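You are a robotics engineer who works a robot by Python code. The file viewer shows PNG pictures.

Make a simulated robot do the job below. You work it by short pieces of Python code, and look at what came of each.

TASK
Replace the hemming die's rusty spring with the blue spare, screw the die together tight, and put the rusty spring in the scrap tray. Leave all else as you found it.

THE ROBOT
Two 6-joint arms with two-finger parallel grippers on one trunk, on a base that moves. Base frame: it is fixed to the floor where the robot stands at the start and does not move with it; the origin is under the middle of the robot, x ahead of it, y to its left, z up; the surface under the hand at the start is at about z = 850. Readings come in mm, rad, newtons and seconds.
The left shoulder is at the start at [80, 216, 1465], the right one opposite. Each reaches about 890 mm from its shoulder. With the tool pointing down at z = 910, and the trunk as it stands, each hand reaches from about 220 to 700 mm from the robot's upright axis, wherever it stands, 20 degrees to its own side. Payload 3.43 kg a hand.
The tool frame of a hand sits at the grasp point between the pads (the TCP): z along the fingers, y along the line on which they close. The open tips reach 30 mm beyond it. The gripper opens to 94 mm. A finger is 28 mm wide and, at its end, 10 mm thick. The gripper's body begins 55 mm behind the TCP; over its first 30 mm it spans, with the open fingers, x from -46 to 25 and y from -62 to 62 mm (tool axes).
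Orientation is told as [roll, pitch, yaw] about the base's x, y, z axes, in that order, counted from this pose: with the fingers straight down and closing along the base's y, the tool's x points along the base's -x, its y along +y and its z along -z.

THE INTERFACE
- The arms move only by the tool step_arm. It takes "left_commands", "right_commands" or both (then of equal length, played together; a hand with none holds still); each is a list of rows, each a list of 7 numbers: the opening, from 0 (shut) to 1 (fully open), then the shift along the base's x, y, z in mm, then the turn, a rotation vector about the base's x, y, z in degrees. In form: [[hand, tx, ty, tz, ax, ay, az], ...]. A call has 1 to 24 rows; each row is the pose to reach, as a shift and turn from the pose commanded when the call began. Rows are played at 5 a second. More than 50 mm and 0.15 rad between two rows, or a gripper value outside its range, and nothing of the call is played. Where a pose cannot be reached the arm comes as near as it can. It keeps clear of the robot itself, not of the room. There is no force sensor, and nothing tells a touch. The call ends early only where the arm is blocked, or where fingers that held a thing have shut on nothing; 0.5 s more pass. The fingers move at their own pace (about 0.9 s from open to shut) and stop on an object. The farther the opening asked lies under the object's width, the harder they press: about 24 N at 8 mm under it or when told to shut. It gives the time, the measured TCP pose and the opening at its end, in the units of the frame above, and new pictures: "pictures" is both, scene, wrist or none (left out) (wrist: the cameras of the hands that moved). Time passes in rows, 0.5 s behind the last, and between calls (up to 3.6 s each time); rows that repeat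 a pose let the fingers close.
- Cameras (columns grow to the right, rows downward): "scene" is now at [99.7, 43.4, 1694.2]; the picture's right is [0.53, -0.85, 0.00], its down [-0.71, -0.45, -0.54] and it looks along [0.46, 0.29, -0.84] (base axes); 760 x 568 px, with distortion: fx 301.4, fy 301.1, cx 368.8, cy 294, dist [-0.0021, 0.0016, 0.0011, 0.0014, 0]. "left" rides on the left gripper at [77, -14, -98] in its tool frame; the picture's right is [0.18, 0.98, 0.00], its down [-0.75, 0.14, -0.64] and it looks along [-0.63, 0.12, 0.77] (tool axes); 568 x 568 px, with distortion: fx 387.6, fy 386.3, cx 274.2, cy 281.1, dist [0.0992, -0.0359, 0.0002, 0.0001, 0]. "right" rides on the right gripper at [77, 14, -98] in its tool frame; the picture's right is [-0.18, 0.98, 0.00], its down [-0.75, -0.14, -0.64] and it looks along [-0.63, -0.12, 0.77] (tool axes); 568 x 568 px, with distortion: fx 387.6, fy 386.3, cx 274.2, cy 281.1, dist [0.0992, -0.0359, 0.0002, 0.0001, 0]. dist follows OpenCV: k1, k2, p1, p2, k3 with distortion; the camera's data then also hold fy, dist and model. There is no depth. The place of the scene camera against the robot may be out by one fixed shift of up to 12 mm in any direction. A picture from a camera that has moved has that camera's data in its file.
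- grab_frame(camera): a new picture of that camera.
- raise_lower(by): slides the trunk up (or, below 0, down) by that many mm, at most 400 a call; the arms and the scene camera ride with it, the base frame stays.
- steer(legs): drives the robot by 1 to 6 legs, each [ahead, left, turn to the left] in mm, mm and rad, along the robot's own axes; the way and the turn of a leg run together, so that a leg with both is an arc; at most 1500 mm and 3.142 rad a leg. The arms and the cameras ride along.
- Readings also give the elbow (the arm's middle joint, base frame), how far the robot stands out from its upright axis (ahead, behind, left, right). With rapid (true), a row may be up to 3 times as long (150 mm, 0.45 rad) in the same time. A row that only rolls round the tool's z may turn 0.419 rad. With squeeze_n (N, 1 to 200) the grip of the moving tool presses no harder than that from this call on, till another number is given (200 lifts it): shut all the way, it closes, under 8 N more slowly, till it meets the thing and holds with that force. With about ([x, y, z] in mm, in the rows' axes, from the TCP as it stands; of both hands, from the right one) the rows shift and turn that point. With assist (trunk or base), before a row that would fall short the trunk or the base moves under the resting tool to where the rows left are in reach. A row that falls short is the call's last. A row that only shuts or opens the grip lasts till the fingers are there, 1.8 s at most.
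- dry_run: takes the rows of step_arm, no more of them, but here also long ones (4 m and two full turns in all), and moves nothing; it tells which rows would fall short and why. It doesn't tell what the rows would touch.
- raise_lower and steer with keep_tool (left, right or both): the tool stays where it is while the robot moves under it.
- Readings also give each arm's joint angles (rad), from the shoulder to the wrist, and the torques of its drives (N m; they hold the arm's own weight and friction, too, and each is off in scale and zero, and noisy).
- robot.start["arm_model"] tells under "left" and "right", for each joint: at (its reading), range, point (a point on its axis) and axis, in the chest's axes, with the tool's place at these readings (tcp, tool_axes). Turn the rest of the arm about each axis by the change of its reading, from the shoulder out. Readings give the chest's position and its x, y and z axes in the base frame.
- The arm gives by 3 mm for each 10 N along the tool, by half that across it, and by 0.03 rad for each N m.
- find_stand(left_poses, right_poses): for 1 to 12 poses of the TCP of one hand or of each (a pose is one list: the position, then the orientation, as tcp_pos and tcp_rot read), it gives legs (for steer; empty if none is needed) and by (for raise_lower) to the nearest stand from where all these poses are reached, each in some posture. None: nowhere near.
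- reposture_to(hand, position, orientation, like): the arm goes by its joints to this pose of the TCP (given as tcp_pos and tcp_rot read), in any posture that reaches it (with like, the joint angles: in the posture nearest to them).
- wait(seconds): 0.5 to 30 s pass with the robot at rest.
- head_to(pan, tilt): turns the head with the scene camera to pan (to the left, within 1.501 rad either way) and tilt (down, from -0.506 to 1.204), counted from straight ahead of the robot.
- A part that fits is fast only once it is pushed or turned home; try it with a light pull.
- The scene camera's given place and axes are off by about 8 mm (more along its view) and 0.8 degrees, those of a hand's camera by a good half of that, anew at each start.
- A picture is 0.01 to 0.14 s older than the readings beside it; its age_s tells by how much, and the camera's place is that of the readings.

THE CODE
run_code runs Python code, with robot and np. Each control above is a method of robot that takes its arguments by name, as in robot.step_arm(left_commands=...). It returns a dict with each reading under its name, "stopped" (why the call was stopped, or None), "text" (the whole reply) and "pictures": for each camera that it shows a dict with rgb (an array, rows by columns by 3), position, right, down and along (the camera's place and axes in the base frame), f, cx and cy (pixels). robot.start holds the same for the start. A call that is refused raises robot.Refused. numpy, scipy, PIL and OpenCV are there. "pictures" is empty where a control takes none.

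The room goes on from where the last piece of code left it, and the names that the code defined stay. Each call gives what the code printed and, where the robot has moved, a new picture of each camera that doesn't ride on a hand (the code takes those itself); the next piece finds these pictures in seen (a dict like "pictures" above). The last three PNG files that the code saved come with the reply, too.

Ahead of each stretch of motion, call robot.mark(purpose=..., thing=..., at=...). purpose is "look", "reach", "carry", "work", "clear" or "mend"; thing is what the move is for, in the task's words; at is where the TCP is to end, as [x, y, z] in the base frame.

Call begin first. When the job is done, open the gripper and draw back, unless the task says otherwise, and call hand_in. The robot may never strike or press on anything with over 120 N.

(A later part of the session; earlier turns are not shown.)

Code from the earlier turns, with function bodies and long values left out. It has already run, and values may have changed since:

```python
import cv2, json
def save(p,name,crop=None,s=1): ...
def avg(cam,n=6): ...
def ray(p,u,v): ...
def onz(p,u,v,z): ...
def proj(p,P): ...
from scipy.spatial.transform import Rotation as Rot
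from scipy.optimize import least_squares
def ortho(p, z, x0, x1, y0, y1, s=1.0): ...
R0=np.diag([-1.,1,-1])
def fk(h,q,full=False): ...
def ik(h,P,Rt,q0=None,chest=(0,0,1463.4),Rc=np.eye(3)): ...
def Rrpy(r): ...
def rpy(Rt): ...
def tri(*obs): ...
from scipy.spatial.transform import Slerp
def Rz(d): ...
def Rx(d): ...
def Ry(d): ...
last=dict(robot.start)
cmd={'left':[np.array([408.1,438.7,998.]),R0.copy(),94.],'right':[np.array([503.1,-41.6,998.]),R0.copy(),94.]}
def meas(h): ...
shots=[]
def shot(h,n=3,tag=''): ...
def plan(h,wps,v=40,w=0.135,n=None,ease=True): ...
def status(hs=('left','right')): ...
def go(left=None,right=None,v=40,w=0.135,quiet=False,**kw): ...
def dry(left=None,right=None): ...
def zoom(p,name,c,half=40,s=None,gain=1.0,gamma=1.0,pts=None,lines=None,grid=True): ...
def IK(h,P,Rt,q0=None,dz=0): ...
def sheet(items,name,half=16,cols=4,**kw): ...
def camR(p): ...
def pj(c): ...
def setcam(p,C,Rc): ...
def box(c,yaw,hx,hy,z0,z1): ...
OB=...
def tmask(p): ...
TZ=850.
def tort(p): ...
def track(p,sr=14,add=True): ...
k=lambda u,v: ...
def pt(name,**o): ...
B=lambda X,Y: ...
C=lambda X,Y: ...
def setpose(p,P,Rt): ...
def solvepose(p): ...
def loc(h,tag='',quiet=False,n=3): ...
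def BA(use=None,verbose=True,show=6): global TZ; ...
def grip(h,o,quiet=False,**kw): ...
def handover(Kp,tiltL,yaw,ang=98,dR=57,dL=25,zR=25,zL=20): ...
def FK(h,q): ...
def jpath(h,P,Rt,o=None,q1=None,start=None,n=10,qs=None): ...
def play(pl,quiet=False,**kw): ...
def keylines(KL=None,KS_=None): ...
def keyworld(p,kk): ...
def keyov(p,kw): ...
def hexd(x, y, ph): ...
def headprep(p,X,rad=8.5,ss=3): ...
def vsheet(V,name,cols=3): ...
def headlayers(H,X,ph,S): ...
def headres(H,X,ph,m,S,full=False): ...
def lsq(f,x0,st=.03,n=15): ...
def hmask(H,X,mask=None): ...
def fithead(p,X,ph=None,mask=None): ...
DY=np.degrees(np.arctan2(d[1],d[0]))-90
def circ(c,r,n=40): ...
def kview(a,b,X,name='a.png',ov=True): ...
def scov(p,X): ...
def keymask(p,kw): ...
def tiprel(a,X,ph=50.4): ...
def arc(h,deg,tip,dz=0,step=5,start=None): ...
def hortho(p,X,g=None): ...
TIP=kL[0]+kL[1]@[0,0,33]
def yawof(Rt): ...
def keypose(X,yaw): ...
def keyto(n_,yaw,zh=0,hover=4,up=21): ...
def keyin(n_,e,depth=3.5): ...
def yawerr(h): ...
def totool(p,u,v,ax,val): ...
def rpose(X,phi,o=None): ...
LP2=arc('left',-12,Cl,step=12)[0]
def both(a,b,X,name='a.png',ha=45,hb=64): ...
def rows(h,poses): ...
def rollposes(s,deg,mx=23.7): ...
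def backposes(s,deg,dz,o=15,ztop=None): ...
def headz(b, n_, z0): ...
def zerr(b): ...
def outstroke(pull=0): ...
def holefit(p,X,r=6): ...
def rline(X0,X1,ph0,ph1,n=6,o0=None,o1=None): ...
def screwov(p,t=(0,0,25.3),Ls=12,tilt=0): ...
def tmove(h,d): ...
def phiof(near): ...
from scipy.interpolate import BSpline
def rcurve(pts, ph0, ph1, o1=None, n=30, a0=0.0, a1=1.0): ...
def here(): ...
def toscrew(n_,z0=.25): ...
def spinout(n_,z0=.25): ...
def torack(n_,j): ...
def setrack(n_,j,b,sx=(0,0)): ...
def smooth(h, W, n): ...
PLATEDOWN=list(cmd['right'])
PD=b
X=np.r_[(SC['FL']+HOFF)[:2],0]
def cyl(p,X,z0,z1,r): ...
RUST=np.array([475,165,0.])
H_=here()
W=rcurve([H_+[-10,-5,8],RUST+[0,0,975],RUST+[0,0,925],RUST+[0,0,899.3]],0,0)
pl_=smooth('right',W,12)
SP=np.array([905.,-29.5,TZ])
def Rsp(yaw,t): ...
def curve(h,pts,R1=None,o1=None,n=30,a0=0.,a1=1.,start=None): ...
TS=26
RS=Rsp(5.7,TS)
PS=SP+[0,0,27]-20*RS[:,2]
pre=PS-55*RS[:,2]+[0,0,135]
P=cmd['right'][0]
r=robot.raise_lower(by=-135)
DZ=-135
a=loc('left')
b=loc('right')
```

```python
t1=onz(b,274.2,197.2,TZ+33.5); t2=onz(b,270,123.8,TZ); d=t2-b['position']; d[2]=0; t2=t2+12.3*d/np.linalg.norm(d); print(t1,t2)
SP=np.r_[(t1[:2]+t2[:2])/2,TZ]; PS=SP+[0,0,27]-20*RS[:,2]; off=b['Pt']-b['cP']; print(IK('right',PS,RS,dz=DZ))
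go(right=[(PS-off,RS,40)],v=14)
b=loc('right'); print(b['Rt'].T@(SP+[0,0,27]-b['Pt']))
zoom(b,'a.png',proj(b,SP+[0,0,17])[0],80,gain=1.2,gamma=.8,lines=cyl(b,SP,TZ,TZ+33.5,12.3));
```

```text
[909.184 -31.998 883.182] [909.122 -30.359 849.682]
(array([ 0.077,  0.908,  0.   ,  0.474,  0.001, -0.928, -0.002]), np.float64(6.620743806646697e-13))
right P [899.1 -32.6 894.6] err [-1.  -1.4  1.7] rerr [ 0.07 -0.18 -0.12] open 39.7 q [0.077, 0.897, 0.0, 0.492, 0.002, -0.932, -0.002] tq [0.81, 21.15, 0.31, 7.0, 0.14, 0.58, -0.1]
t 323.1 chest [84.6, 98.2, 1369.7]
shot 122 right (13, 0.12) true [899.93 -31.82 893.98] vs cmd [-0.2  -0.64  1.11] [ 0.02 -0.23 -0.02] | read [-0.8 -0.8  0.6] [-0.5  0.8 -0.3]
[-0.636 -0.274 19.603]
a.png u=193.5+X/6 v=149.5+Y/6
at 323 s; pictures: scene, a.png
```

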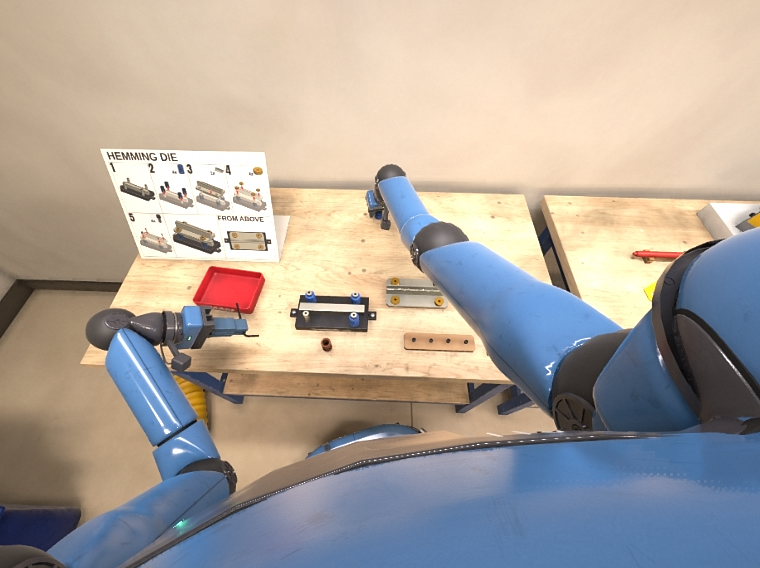

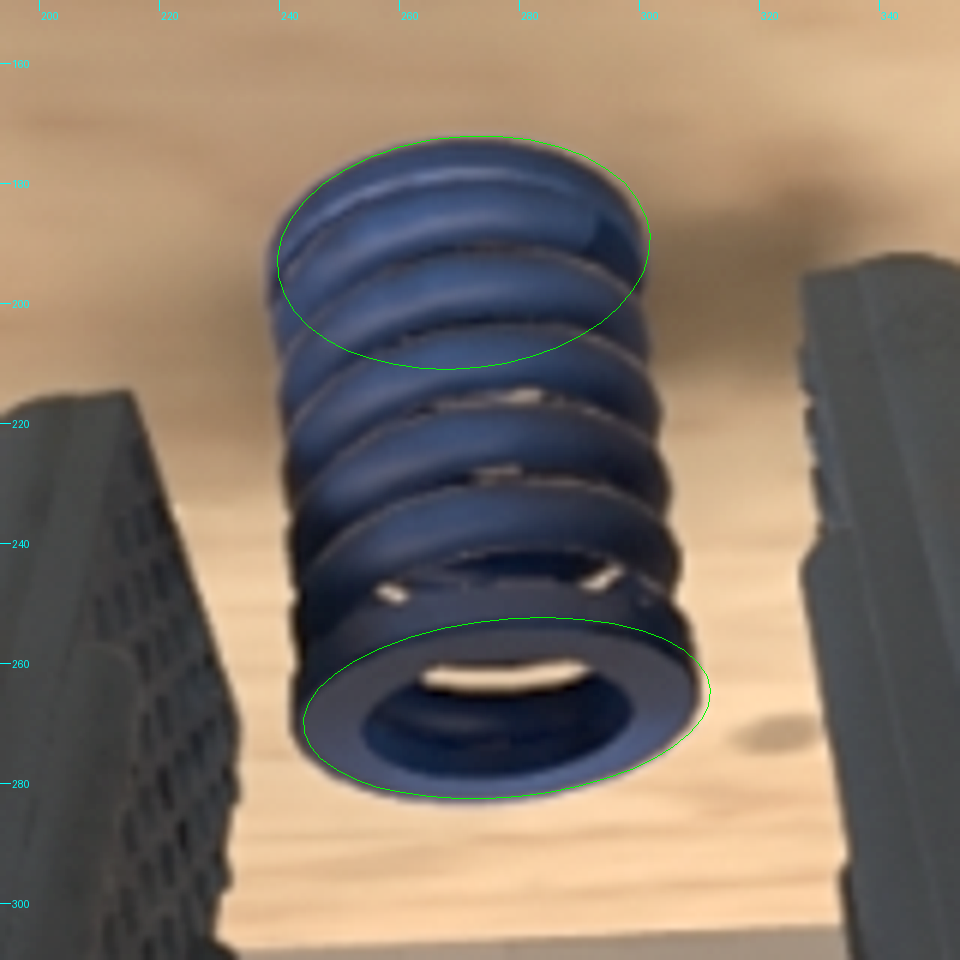

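```python
grip('right',0); b=loc('right'); assert 22<last['right_opening']<26
sR=(b['Rt'].T@(SP+[.2,0,0]-b['Pt']),b['Rt'].T@Rz(5.7)); sR[0][1]=0; print(sR)
POST=np.r_[X[:2],916.3]; RF=Rsp(DY,TS+.2)
end=POST+[0,0,5]-RF@sR[0]-[-.6,-.3,0]; P=cmd['right'][0]
robot.mark(purpose='carry',thing='blue spare spring',at=(end-[0,0,50]).round().tolist())
W=curve('right',[P+[0,0,50],[760,70,990],end+[5,0,22],end],RF,a0=.1,a1=.9)
pl_=smooth('right',W,18); print([(p[0]+p[1]@sR[0]).round() for p in pl_])
play({'right':pl_})
def sprview(name='a.png'):
    a=loc('left');b=loc('right'); c,Rw=keyworld(b,sR); print('spring bottom - post top',(c-POST).round(2),'axis',Rw[:,2])
    L_=lambda p:[proj(p,circ([0,0,z],12.3)@Rw.T+c) for z in(0,34)]+cyl(p,POST,871.5,916.2,7.5)
    vsheet([np.asarray(zoom(p,None,proj(p,c+[0,0,8])[0],80,s=4,gain=1.3,gamma=.75,lines=L_(p) if o else None)) for o in(1,0) for p in(a,b)],name,2); return a,b,c
a,b,c=sprview()
```

```text
right P [899.4 -32.5 894.1] err [-0.7 -1.3  1.2] rerr [ 0.06 -0.06 -0.12] open 24.2 q [0.077, 0.901, 0.0, 0.483, 0.002, -0.929, -0.002] tq [0.85, 21.69, 0.44, 6.74, 0.05, 0.66, -0.13]
t 323.9 chest [84.8, 98.2, 1369.6]
shot 123 right (15, 0.1) true [900.21 -31.7  893.45] vs cmd [ 0.07 -0.52  0.59] [ 0.01 -0.16 -0.04] | read [-0.8 -0.8  0.6] [-0.6  0.8 -0.3]
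(array([11.085,  0.   , 43.323]), array([[-0.898,  0.001, -0.441],
       [ 0.001,  1.   , -0.   ],
       [ 0.441, -0.   , -0.898]]))
[array([909., -30., 854.]), array([907., -29., 866.]), array([899., -23., 882.]), array([885., -13., 898.]), array([864.,   2., 912.]), array([837.,  21., 923.]), array([809.,  41., 931.]), array([776.,  63., 938.]), array([744.,  85., 942.]), array([711., 106., 944.]), array([677., 127., 945.]), array([647., 146., 944.]), array([618., 165., 943.]), array([592., 180., 941.]), array([572., 193., 937.]), array([556., 202., 932.]), array([547., 206., 926.]), array([545., 207., 921.])]
right P [534.8 206.5 965.1] err [-1.2 -2.2  0. ] rerr [-0.16 -0.01 -0.25] open 24.1 q [-0.747, 0.213, 0.0, 1.881, -0.421, -1.847, 0.927] tq [0.93, 11.68, -0.07, 6.75, -0.22, 0.36, -0.15]
t 328.0 chest [84.7, 98.2, 1369.7]
shot 124 left (33, 0.1) true [505.09 364.77 964.87] vs cmd [ 0.09 -0.23 -0.13] [-0.02 -0.09 -0.06] | read [ 0.7 -0.8  0.9] [0.2 0.  0.3]
shot 125 right (11, 0.06) true [534.84 207.36 965.11] vs cmd [-1.21 -1.34  0.04] [-0.12  0.07 -0.24] | read [-0.  -0.9 -0. ] [0.2 0.7 0.5]
spring bottom - post top [-0.67 -1.17  5.03] axis [0.001 0.002 1.   ]
at 328 s; pictures: scene, a.png
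```

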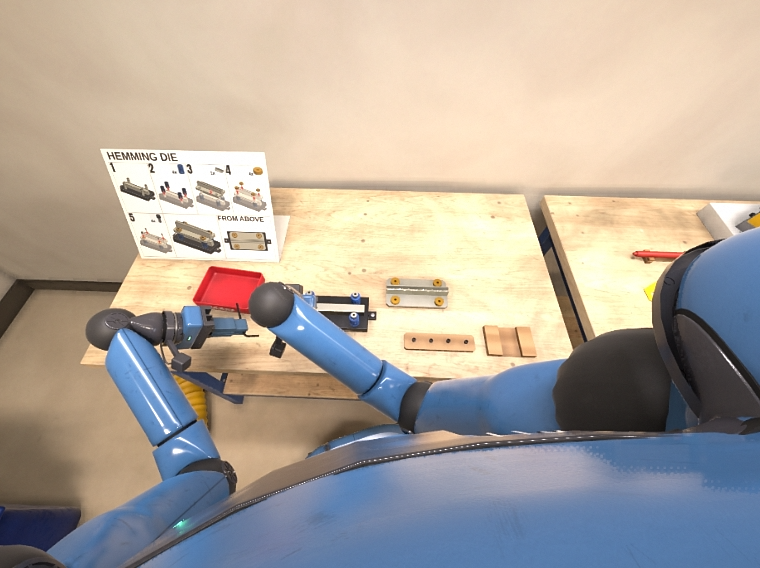

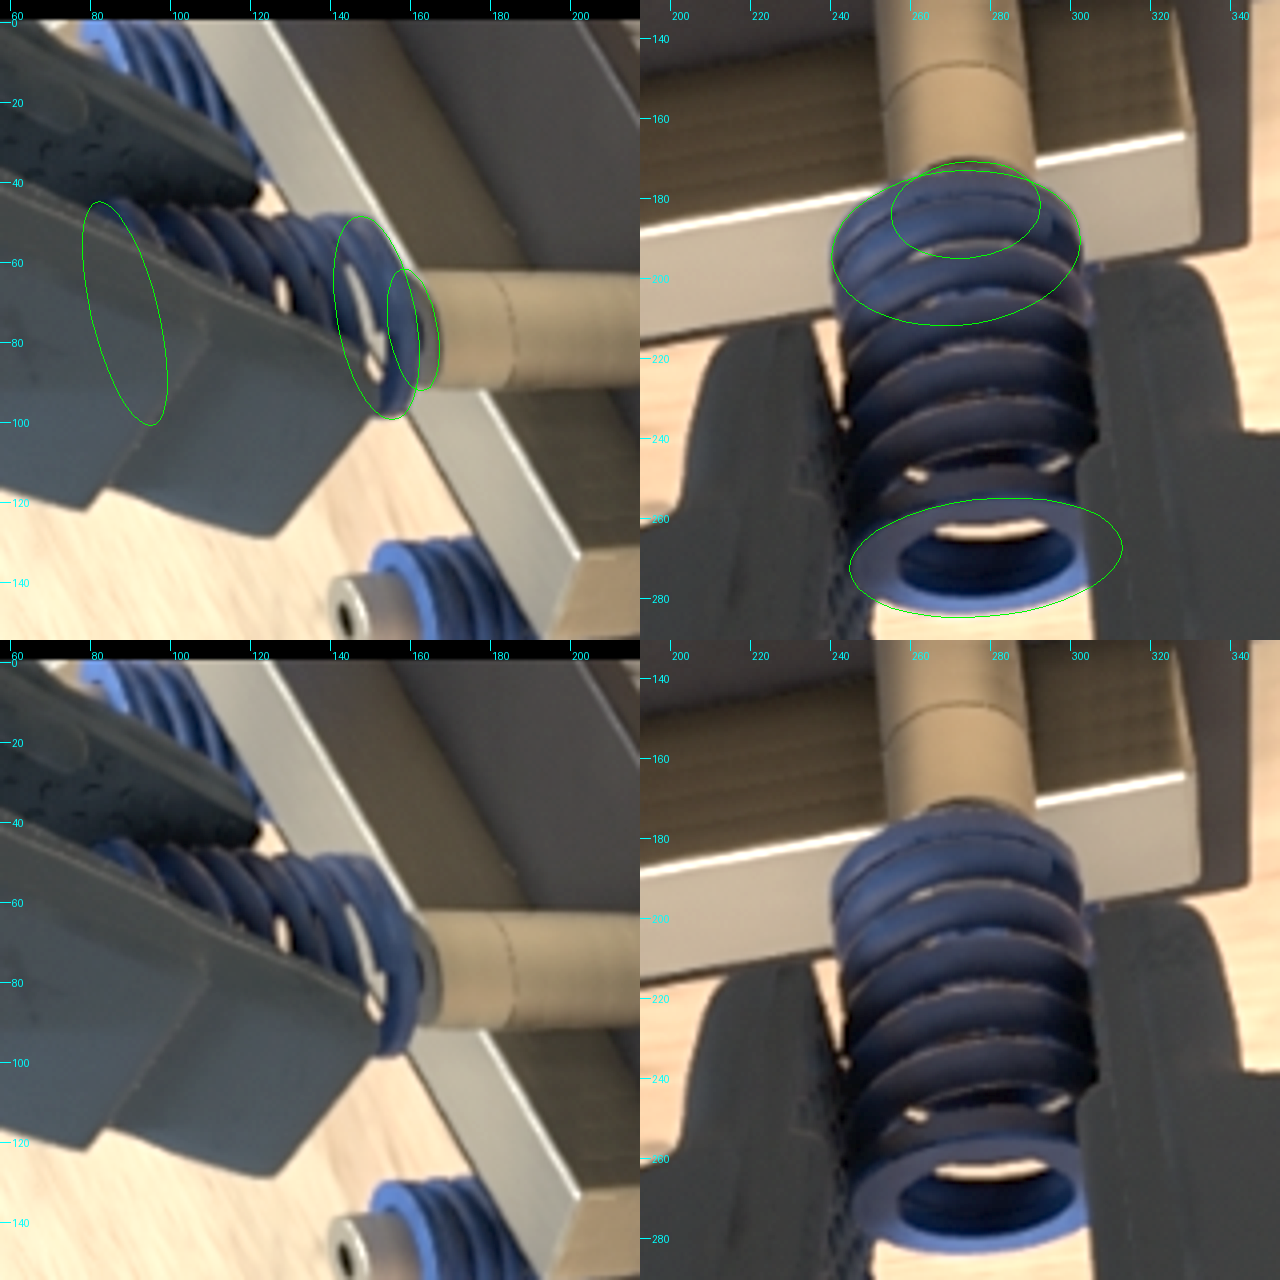

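```python
P=cmd['right'][0]+[.55,.9,0]
go(right=[(P-[0,0,3],None,None),(P-[0,0,9],None,None)],v=3.5)
a,b,c=sprview()
```

```text
right P [536.2 208.6 956.5] err [-0.4 -1.   0.4] rerr [-0.14  0.1  -0.25] open 24.1 q [-0.747, 0.206, 0.0, 1.861, -0.417, -1.824, 0.937] tq [0.89, 11.71, 0.24, 6.67, -0.3, 0.55, -0.13]
t 329.1 chest [84.7, 98.3, 1369.7]
shot 126 left (34, 0.09) true [505.09 364.8  964.86] vs cmd [ 0.09 -0.2  -0.14] [-0.01 -0.09 -0.05] | read [ 0.7 -0.8  0.9] [ 0.2 -0.   0.3]
shot 127 right (10, 0.08) true [536.41 208.31 956.05] vs cmd [-0.19 -1.29 -0.01] [-0.15  0.1  -0.26] | read [-0.2  0.3  0.4] [-0.1  1.2 -0.7]
spring bottom - post top [ 0.88 -0.24 -4.02] axis [0.001 0.003 1.   ]
at 329 s; pictures: scene, a.png
```

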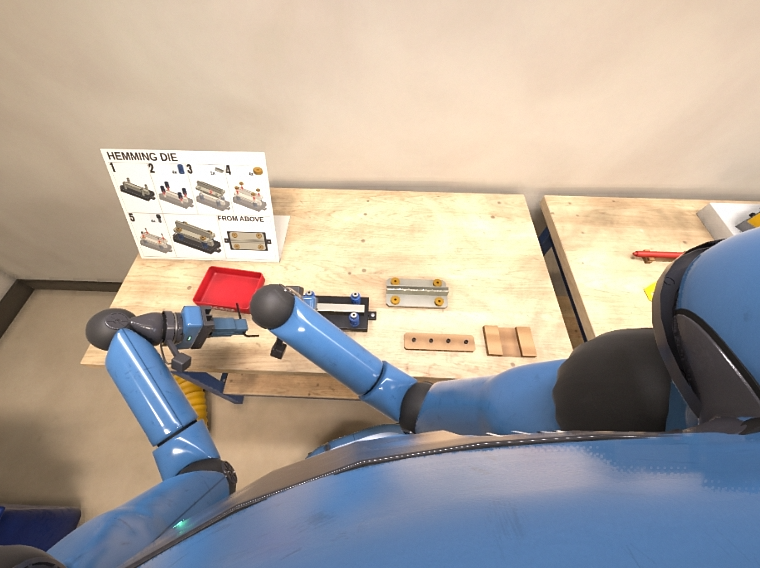

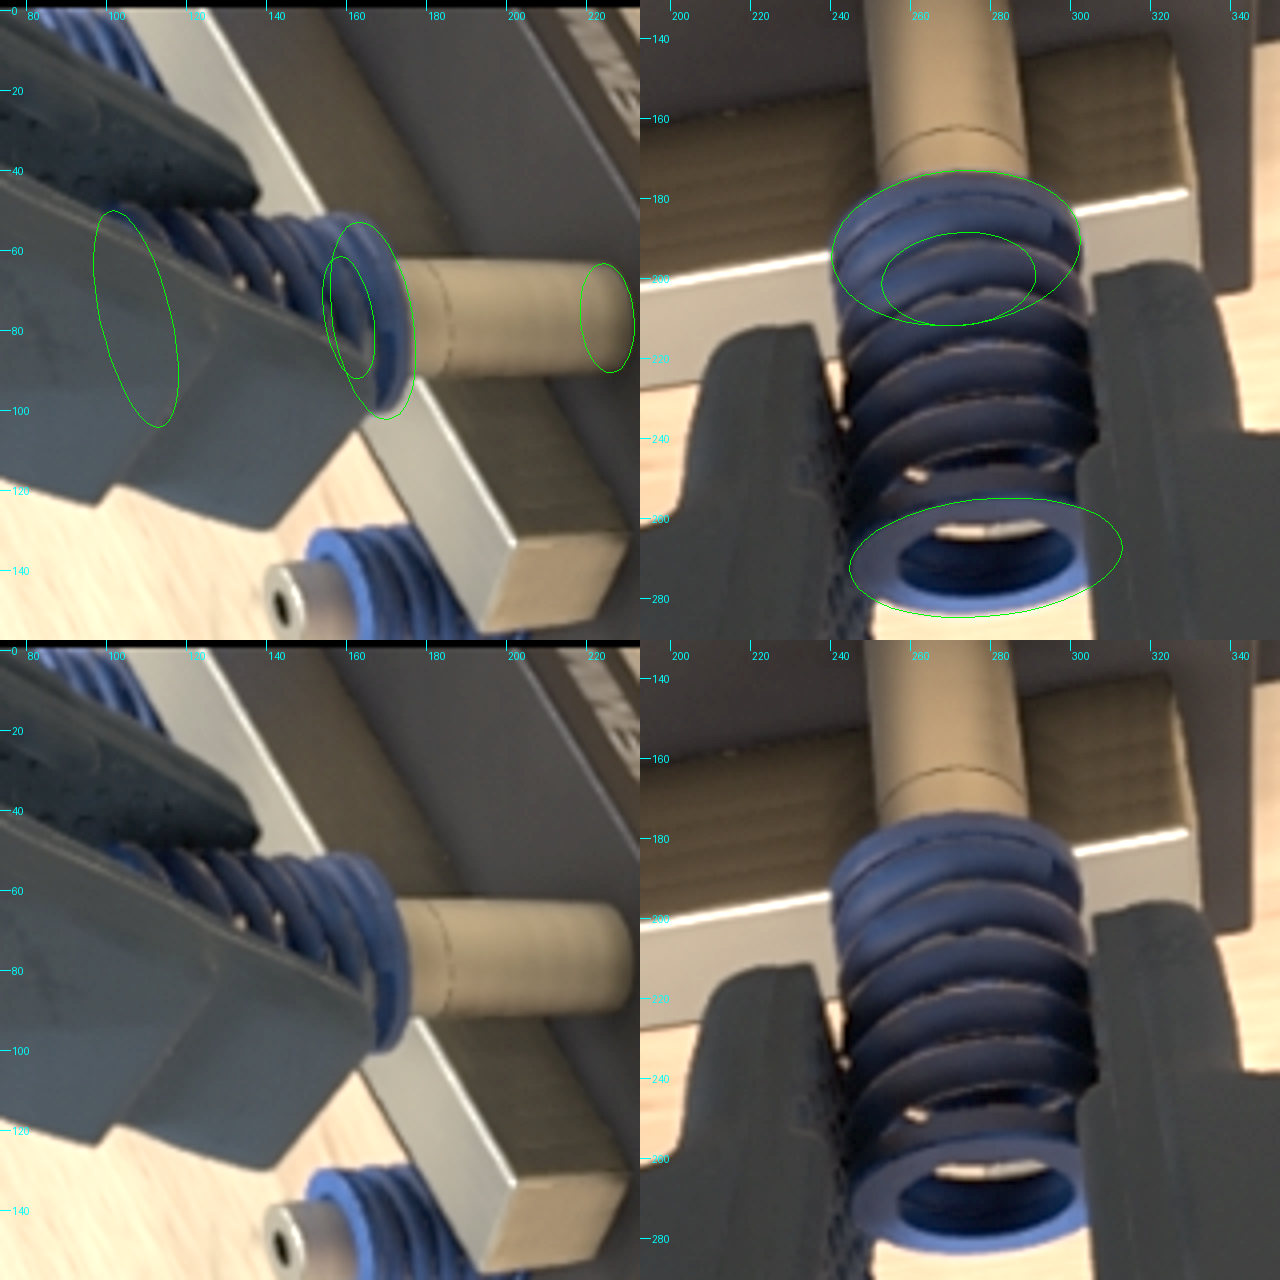

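```python
P=cmd['right'][0]+[-.4,.1,0]
play({'right':smooth('right',[(P-[0,0,8],None,None),(P-[0,0,42.3],None,None)],8)})
a,b,c=sprview()
```

```text
right P [536.3 208.9 915.2] err [ 0.1 -0.8  1.4] rerr [-0.16 -0.01 -0.25] open 24.1 q [-0.749, 0.171, 0.0, 1.772, -0.408, -1.71, 0.99] tq [-0.41, 10.84, 0.18, 6.41, 0.05, 0.26, -0.14]
t 331.0 chest [84.8, 98.2, 1369.7]
shot 128 left (34, 0.12) true [505.14 364.79 964.83] vs cmd [ 0.14 -0.21 -0.17] [-0.01 -0.09 -0.07] | read [ 0.8 -0.9  1. ] [0.2 0.  0.3]
shot 129 right (0, None) true [535.67 209.55 914.9 ] vs cmd [-0.53 -0.15  1.14] [-0.1  -0.01 -0.31] | read [ 0.6 -0.7  0.3] [-0.6  0.7 -0.3]
spring bottom - post top [  0.23   1.03 -45.16] axis [-0.001  0.002  1.   ]
at 331 s; pictures: scene, a.png
```

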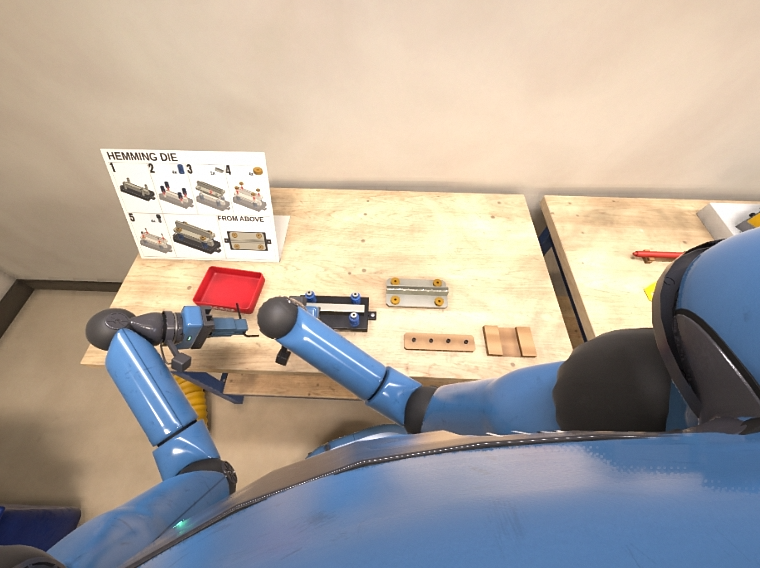

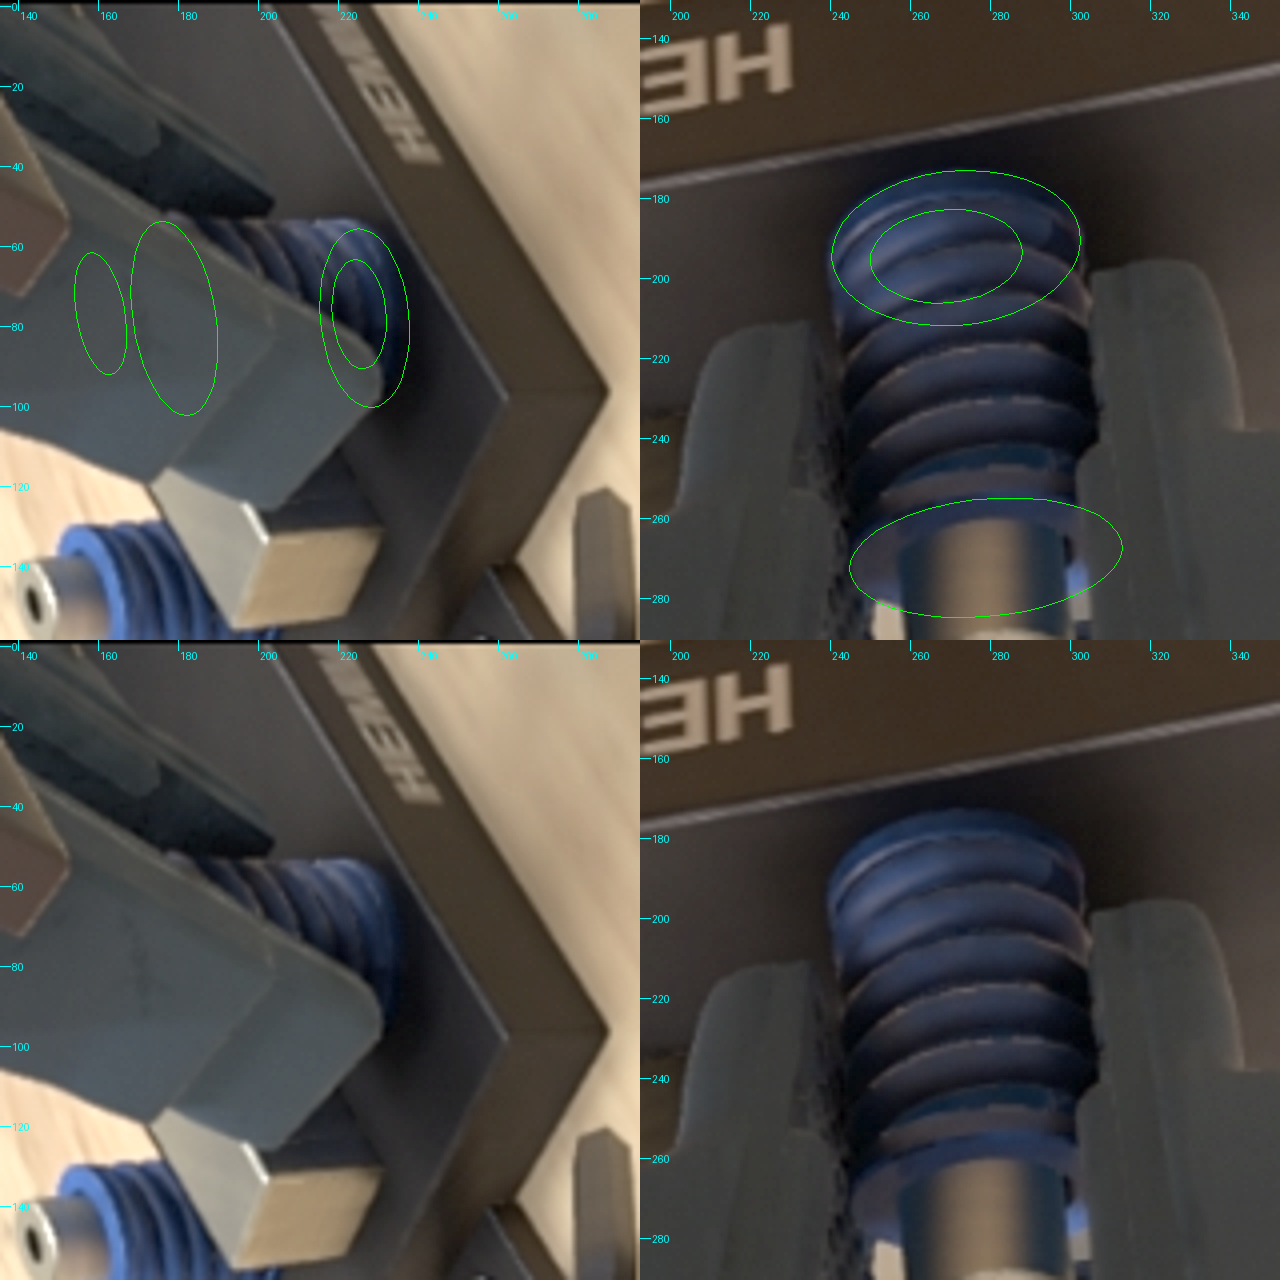

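```python
robot.mark(purpose='clear',thing='blue spare spring',at=(cmd['right'][0]+[0,0,135]).round().tolist())
grip('right',38,True)
r=robot.raise_lower(by=135); last.update(r); DZ=0; print(r['stopped'],last['trunk travel left (down, up)'])
for h in cmd: cmd[h][0]=cmd[h][0]+[0,0,135]
status()
end=PLATEDOWN[0]+[0,0,22]
robot.mark(purpose='reach',thing='top plate of the die',at=PLATEDOWN[0].round().tolist())
LV=(LP2[0],LP2[1],None)
go(right=curve('right',[[575,40,990],end+[0,0,35],end],PLATEDOWN[1],28,a1=.92),left=jpath('left',*LV),v=35,w=.14)
a=loc('left');b=loc('right');save(a,'l.png',(0,30,330,330),3.3);save(b,'r.png',s=1.5)
print(b['Pt']-PD['Pt'])
```

```text
None [-836.0, 4.0]
left P [ 505.8  364.7 1098. ] err [ 0.8 -0.3 -2. ] rerr [ 0.05 -0.04 -0.07] open 4.0 q [0.342, 0.112, 0.0, 1.834, 0.951, -1.984, 0.154] tq [0.03, 10.7, 0.11, 7.28, 0.97, 0.07, 0.02]
right P [ 535.6  209.7 1048. ] err [-0.6  0.  -0.8] rerr [-0.16 -0.01 -0.25] open 38.3 q [-0.75, 0.171, 0.0, 1.766, -0.408, -1.705, 0.993] tq [0.69, 12.03, 0.37, 6.68, -0.31, 0.29, -0.14]
left P [553.8 345.9 959.4] err [-0.2 -1.1 -0.6] rerr [0.02 0.12 0.04] open 4.0 q [0.173, 0.501, 0.0, 0.824, 0.693, -1.868, -0.625] tq [-0.8, 15.64, -0.35, 5.43, 0.64, -0.52, -0.04]
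right P [599.6 -95.9 919.9] err [-0.6 -1.3  1.1] rerr [ 0.09 -0.13  0.06] open 28.9 q [0.161, 0.12, 0.0, 1.489, 0.002, -1.609, -1.391] tq [0.17, 10.14, 0.34, 6.63, -0.03, 0.15, -0.03]
t 337.2 chest [84.6, 97.6, 1503.3]
shot 130 left (14, 0.12) true [554.28 346.72 959.18] vs cmd [ 0.33 -0.24 -0.82] [ 0.06  0.08 -0.  ] | read [-0.5 -0.8  0.2] [ 0.6 -0.3 -0.3]
shot 131 right (21, 0.07) true [599.88 -94.45 919.19] vs cmd [-0.32  0.15  0.39] [ 0.13 -0.12  0.1 ] | read [-0.3 -1.5  0.7] [-0.  -0.  -1.1]
[ 0.259 -0.131 21.879]
at 337 s; pictures: scene, l.png, r.png
```

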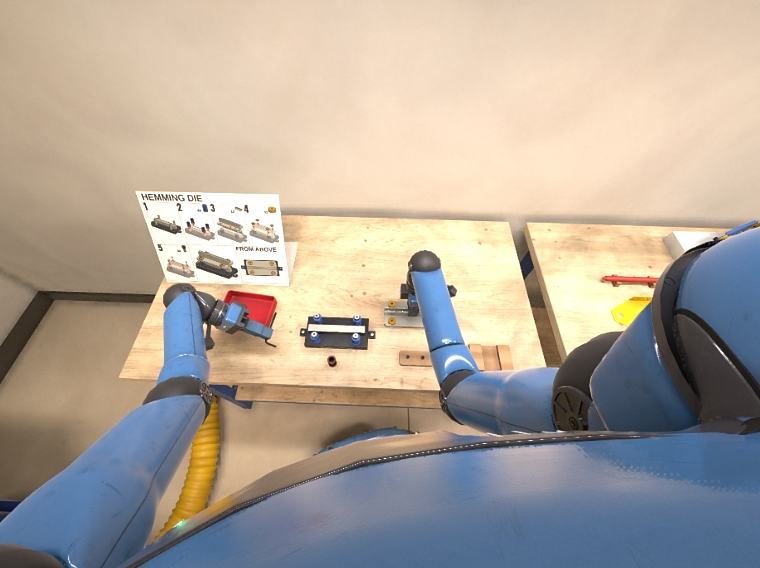

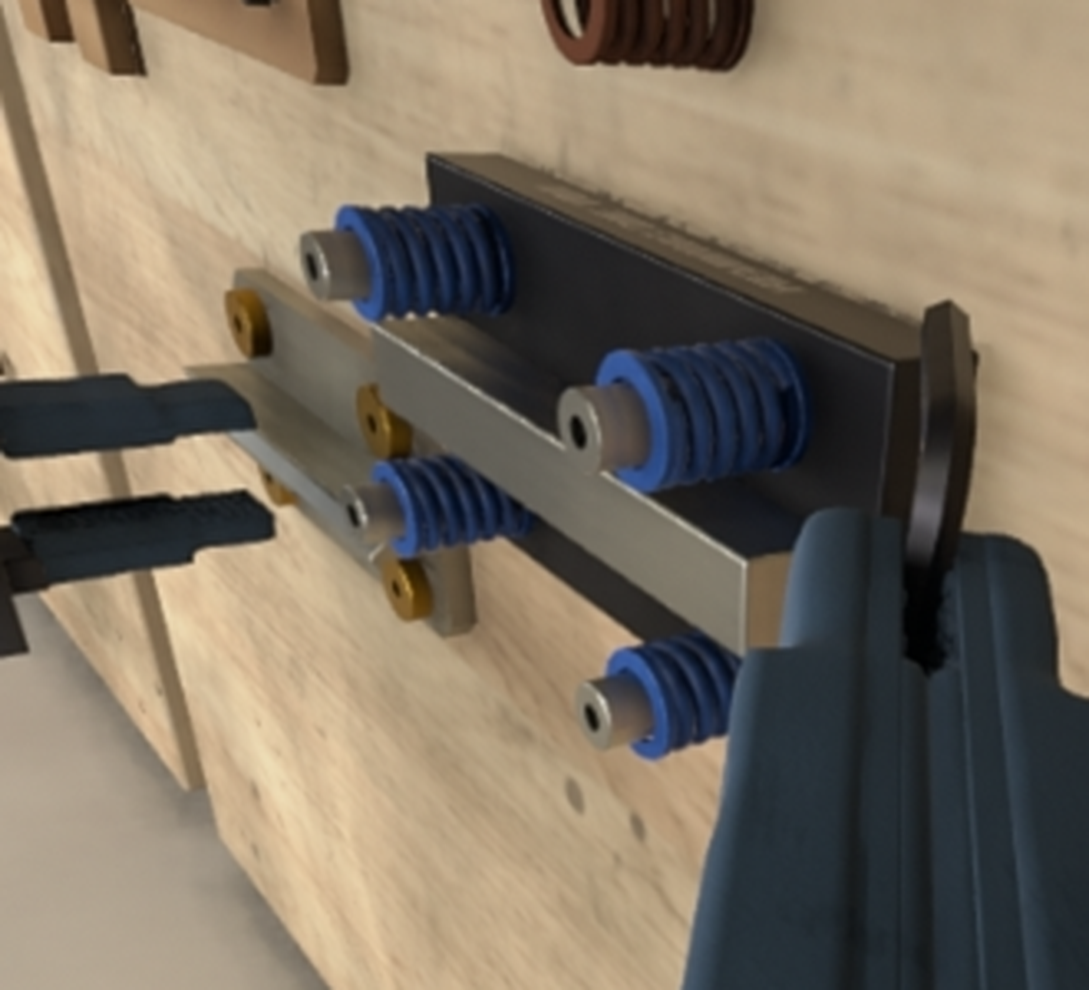

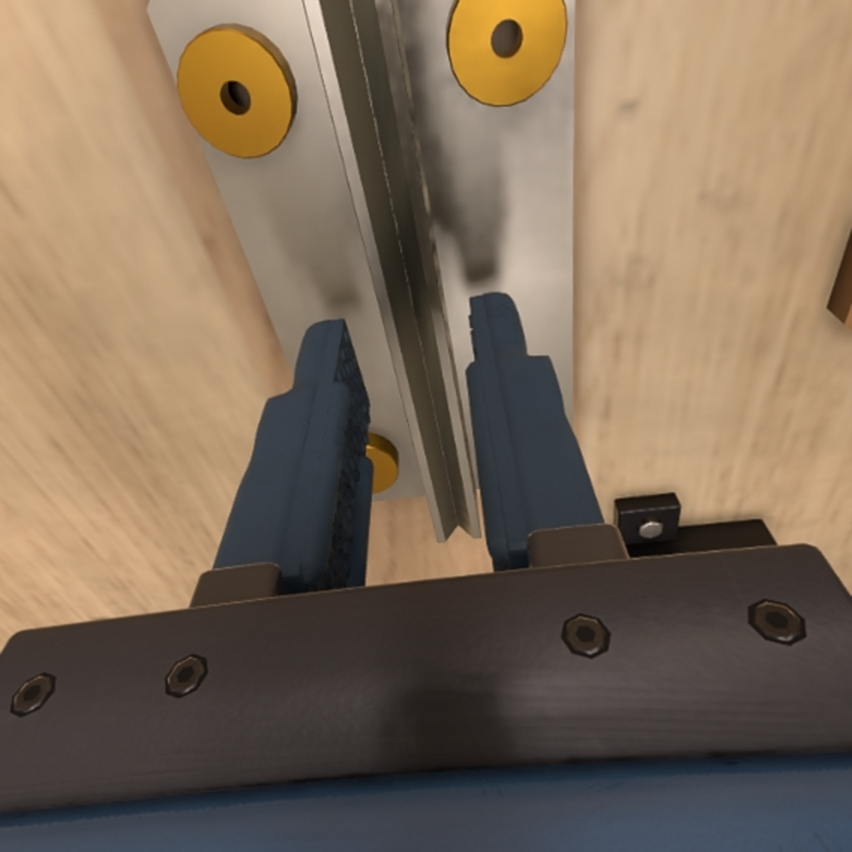

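```python
from scipy.ndimage import map_coordinates
def washerfit(p,X,R_=12.4,Hh=7.):
    # silhouette of the brass washer, top centre X
    X=np.array(X,float); x=p['rgb'].astype(np.float32); Yl=cv2.GaussianBlur((x[...,0]-x[...,2])/(x[...,0]+12),(0,0),.6)
    for sr in(3.5,1.5,1.):
        an=np.linspace(0,2*np.pi,90,endpoint=False); nv=np.stack([np.cos(an),np.sin(an),0*an],1)
        low=(nv@(p['position']-X))>R_; base=X+nv*R_-np.outer(low,[0,0,Hh]); ss=np.linspace(-sr,sr,41)
        uv=proj(p,(base[:,None]+nv[:,None]*ss[None,:,None]).reshape(-1,3)); v=map_coordinates(Yl,[uv[:,1],uv[:,0]],order=3,mode='nearest').reshape(90,-1)
        inside=((uv>1)&(uv<566)).all(1).reshape(90,-1).all(1); g=-np.gradient(v,axis=1); gg=np.maximum(g-.5*g.max(1,keepdims=True),0)
        s=(gg*ss).sum(1)/(gg.sum(1)+1e-9); ok=inside&(v[:,0]-v[:,-1]>.25)
        A=np.c_[nv[ok,:2],np.ones(ok.sum())]; r=least_squares(lambda z:np.r_[A@z-s[ok],z[2]*2],np.zeros(3),loss='cauchy',f_scale=.15); X[:2]+=r.x[:2]
    return X,int(ok.sum()),round(float(r.x[2]),2)
def wtool(b): return np.array([b['Rt'].T@(washerfit(b,b['Pt']+b['Rt']@[60,sy*30,30.2])[0]-b['Pt']) for sy in(1,-1)])
for i in(101,105,107,109): print(i,wtool(shots[i]).ravel())
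go(right=[(PLATEDOWN[0]+[0,0,.4],None,None)],v=10,quiet=True)
grip('right',0); b=loc('right'); print(wtool(b).ravel(),b['Pt']-PD['Pt'])
dw=(wtool(b)-wtool(shots[105])).mean(0); dw[2]=0; print('shift in hand',dw); assert np.linalg.norm(dw)<2
TGT=shots[105]['Pt']-shots[105]['Rt']@dw; end=np.r_[TGT[:2]-[-.4,.3],967.5]; P=cmd['right'][0]
robot.mark(purpose='carry',thing='top plate of the die',at=np.r_[TGT[:2],953].round().tolist())
s=[P+[0,0,12],cmd['right'][1],0]
keep=cmd['right']; cmd['right']=s; pl_=smooth('right',curve('right',[np.r_[P[:2],990],np.r_[end[:2],992],end]),20); cmd['right']=keep
pl_=[(P+[0,0,z],keep[1],0) for z in(3,6,9,11.5)]+pl_; print([p[0].round() for p in pl_])
assert all(p[0][2]>975 or p[0][1]<-30 or p[0][1]>135 for p in pl_)
play({'right':pl_})
a=loc('left');b=loc('right');save(a,'l.png',(0,30,330,330),3.3);save(b,'r.png',s=1.5)
def platerel(b):
    w0=wtool(shots[105])@shots[105]['Rt'].T+shots[105]['Pt']; w1=wtool(b)@b['Rt'].T+b['Pt']
    print('washers vs seated',(w1-w0).ravel(),'tcp',b['Pt']-np.r_[TGT[:2],953.2],'rot',Rot.from_matrix(b['Rt']@shots[105]['Rt'].T).as_rotvec(degrees=True))
platerel(b)
```

```text
101 [ 59.517  29.687  30.202  59.59  -30.547  30.202]
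105 [ 59.366  29.663  30.2    59.428 -30.463  30.2  ]
107 [ 59.357  29.663  30.201  59.429 -30.471  30.201]
109 [ 59.327  29.689  30.201  59.422 -30.432  30.201]
right P [599.8 -96.3 898.3] err [-0.4 -1.7  1.1] rerr [ 0.11 -0.02 -0.05] open 16.1 q [0.162, 0.127, 0.0, 1.412, 0.002, -1.539, -1.391] tq [0.4, 10.05, 0.45, 6.43, 0.05, 0.27, -0.14]
t 339.0 chest [84.5, 97.6, 1503.3]
shot 132 right (16, 0.09) true [599.56 -95.04 897.57] vs cmd [-0.64 -0.44  0.37] [ 0.09 -0.01  0.04] | read [ 0.2 -1.3  0.7] [0.8 0.6 0.4]
[ 58.674  29.718  30.202  58.848 -30.284  30.202] [-0.063 -0.724  0.259]
shift in hand [-0.636  0.117  0.   ]
[array([600., -95., 900.]), array([600., -95., 903.]), array([600., -95., 906.]), array([600., -95., 909.]), array([600., -95., 911.]), array([600., -94., 917.]), array([600., -93., 927.]), array([599., -89., 939.]), array([598., -83., 952.]), array([597., -71., 965.]), array([594., -55., 976.]), array([591., -37., 983.]), array([588., -16., 988.]), array([585.,   5., 990.]), array([582.,  27., 991.]), array([578.,  48., 991.]), array([575.,  68., 990.]), array([572.,  87., 989.]), array([570., 104., 987.]), array([568., 118., 984.]), array([566., 131., 980.]), array([565., 138., 975.]), array([564., 141., 970.]), array([564., 141., 968.])]
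right P [563.7 141.9 966.6] err [-0.4  0.4 -0.9] rerr [-0.   -0.   -0.05] open 16.1 q [-0.414, 0.22, 0.0, 1.511, -0.002, -1.731, -0.815] tq [0.47, 18.69, 0.3, 11.8, 0.06, 0.12, -0.14]
t 344.7 chest [87.5, 97.9, 1504.0]
shot 133 left (11, 0.17) true [555.23 346.66 958.62] vs cmd [ 1.28 -0.3  -1.38] [ 0.12  0.17 -0.01] | read [-0.3 -0.8  0.3] [ 0.5 -0.3  0.1]
shot 134 right (47, 0.05) true [563.6  141.24 967.  ] vs cmd [-0.45 -0.23 -0.5 ] [0.05 0.   0.03] | read [ 0.1  0.7 -0.4] [ 0.3  0.3 -0.6]
washers vs seated [ 0.16  -0.566 10.089  0.053 -0.533 10.16 ] tcp [-0.053 -0.531 13.804] rot [-0.    -0.069  0.053]
at 345 s; pictures: scene, l.png, r.png
```

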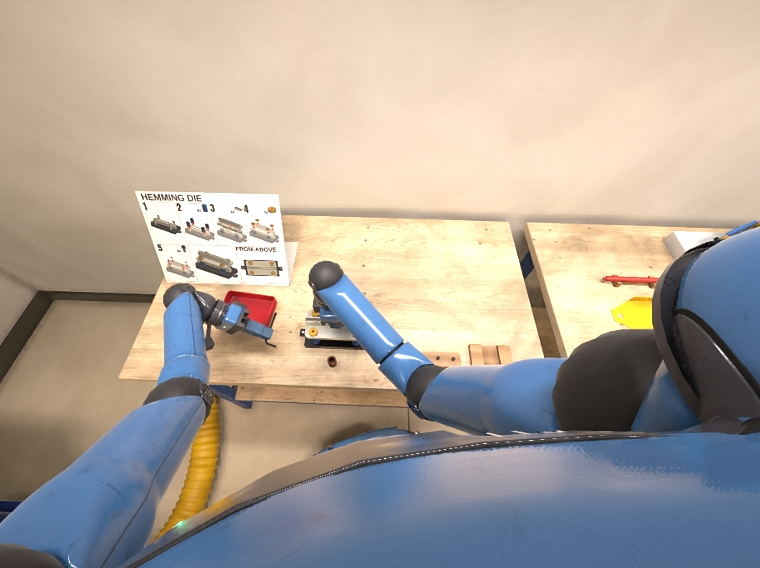

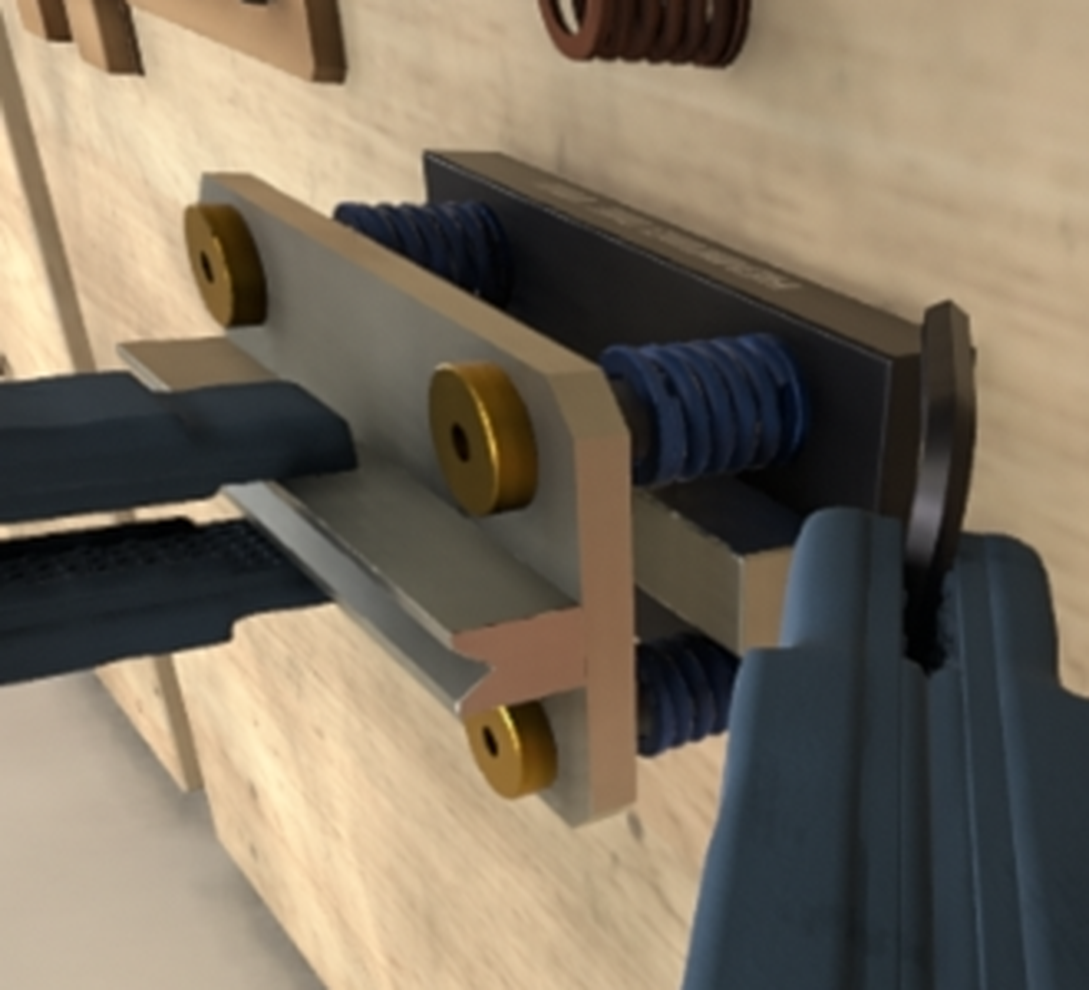

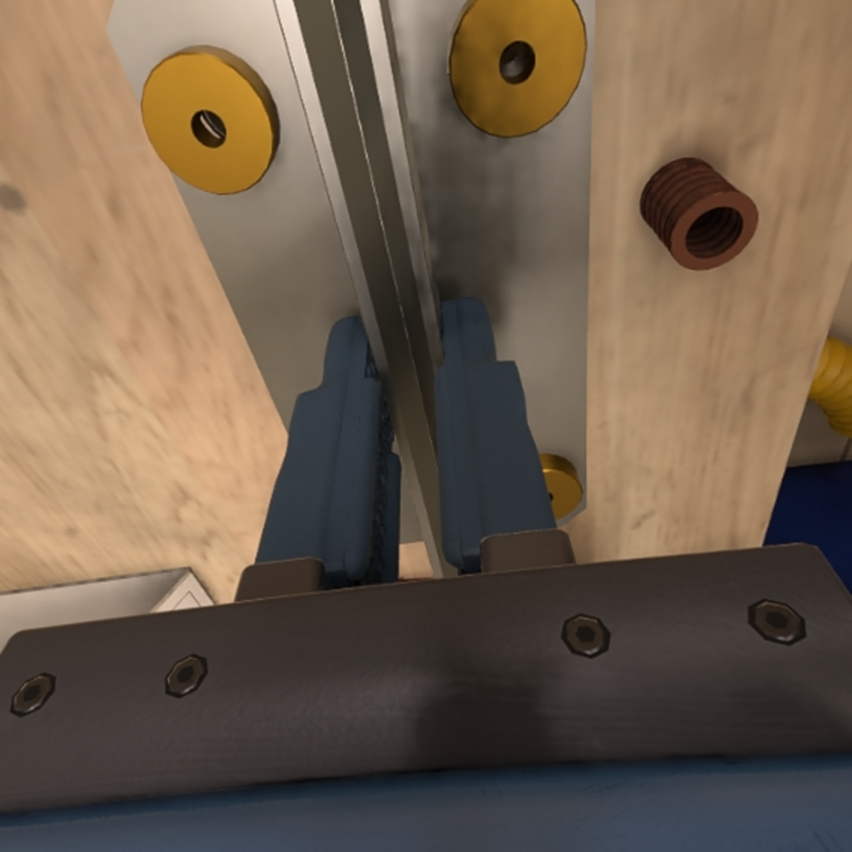

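```python
P=cmd['right'][0]+[0,.45,0]
play({'right':[(np.r_[P[:2],z],cmd['right'][1],0) for z in(966.5,965,963,961,959.5)]})
b=loc('right'); platerel(b)
if b['Pt'][2]<960.2:
    play({'right':[(np.r_[P[:2],z],cmd['right'][1],0) for z in(957,955,953.5,952,951)]})
    b=loc('right'); platerel(b)
a=loc('left');save(a,'l.png',(0,30,330,330),3.3);save(b,'r.png',s=1.5)
```

```text
right P [564.7 141.7 960.9] err [ 0.6 -0.2  1.4] rerr [ 0.11 -0.02 -0.05] open 16.1 q [-0.414, 0.22, 0.0, 1.491, 0.0, -1.707, -0.815] tq [0.93, 18.49, 0.47, 11.56, 0.04, -0.04, -0.2]
t 346.0 chest [87.6, 98.1, 1504.0]
shot 135 right (46, 0.06) true [563.69 141.56 960.02] vs cmd [-0.37 -0.36  0.52] [0.07 0.01 0.01] | read [1.  0.1 0.9] [-0.1  0.5 -0.3]
washers vs seated [ 0.214 -0.194  3.09   0.103 -0.205  3.153] tcp [ 0.034 -0.206  6.824] rot [ 0.022 -0.065  0.031]
right P [563.6 140.3 953.7] err [-0.5 -1.6  2.7] rerr [ 0.11 -0.02 -0.05] open 16.1 q [-0.414, 0.22, 0.0, 1.47, 0.0, -1.686, -0.813] tq [1.38, 15.75, 0.28, 9.87, -0.25, 0.07, -0.22]
t 347.4 chest [87.1, 97.9, 1504.1]
shot 136 right (41, 0.06) true [563.49 141.65 953.57] vs cmd [-0.56 -0.27  2.57] [ 0.15 -0.    0.02] | read [ 0.1 -1.3  0.1] [-0.4  0.4  0.1]
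washers vs seated [ 0.149 -0.266 -3.434  0.125 -0.253 -3.376] tcp [-0.159 -0.121  0.374] rot [ 0.095 -0.072  0.037]
shot 137 left (11, 0.14) true [555.03 346.46 958.66] vs cmd [ 1.07 -0.5  -1.34] [ 0.12  0.16 -0.02] | read [-0.3 -0.7  0.2] [ 0.5 -0.2  0.1]
at 347 s; pictures: scene, l.png, r.png
```

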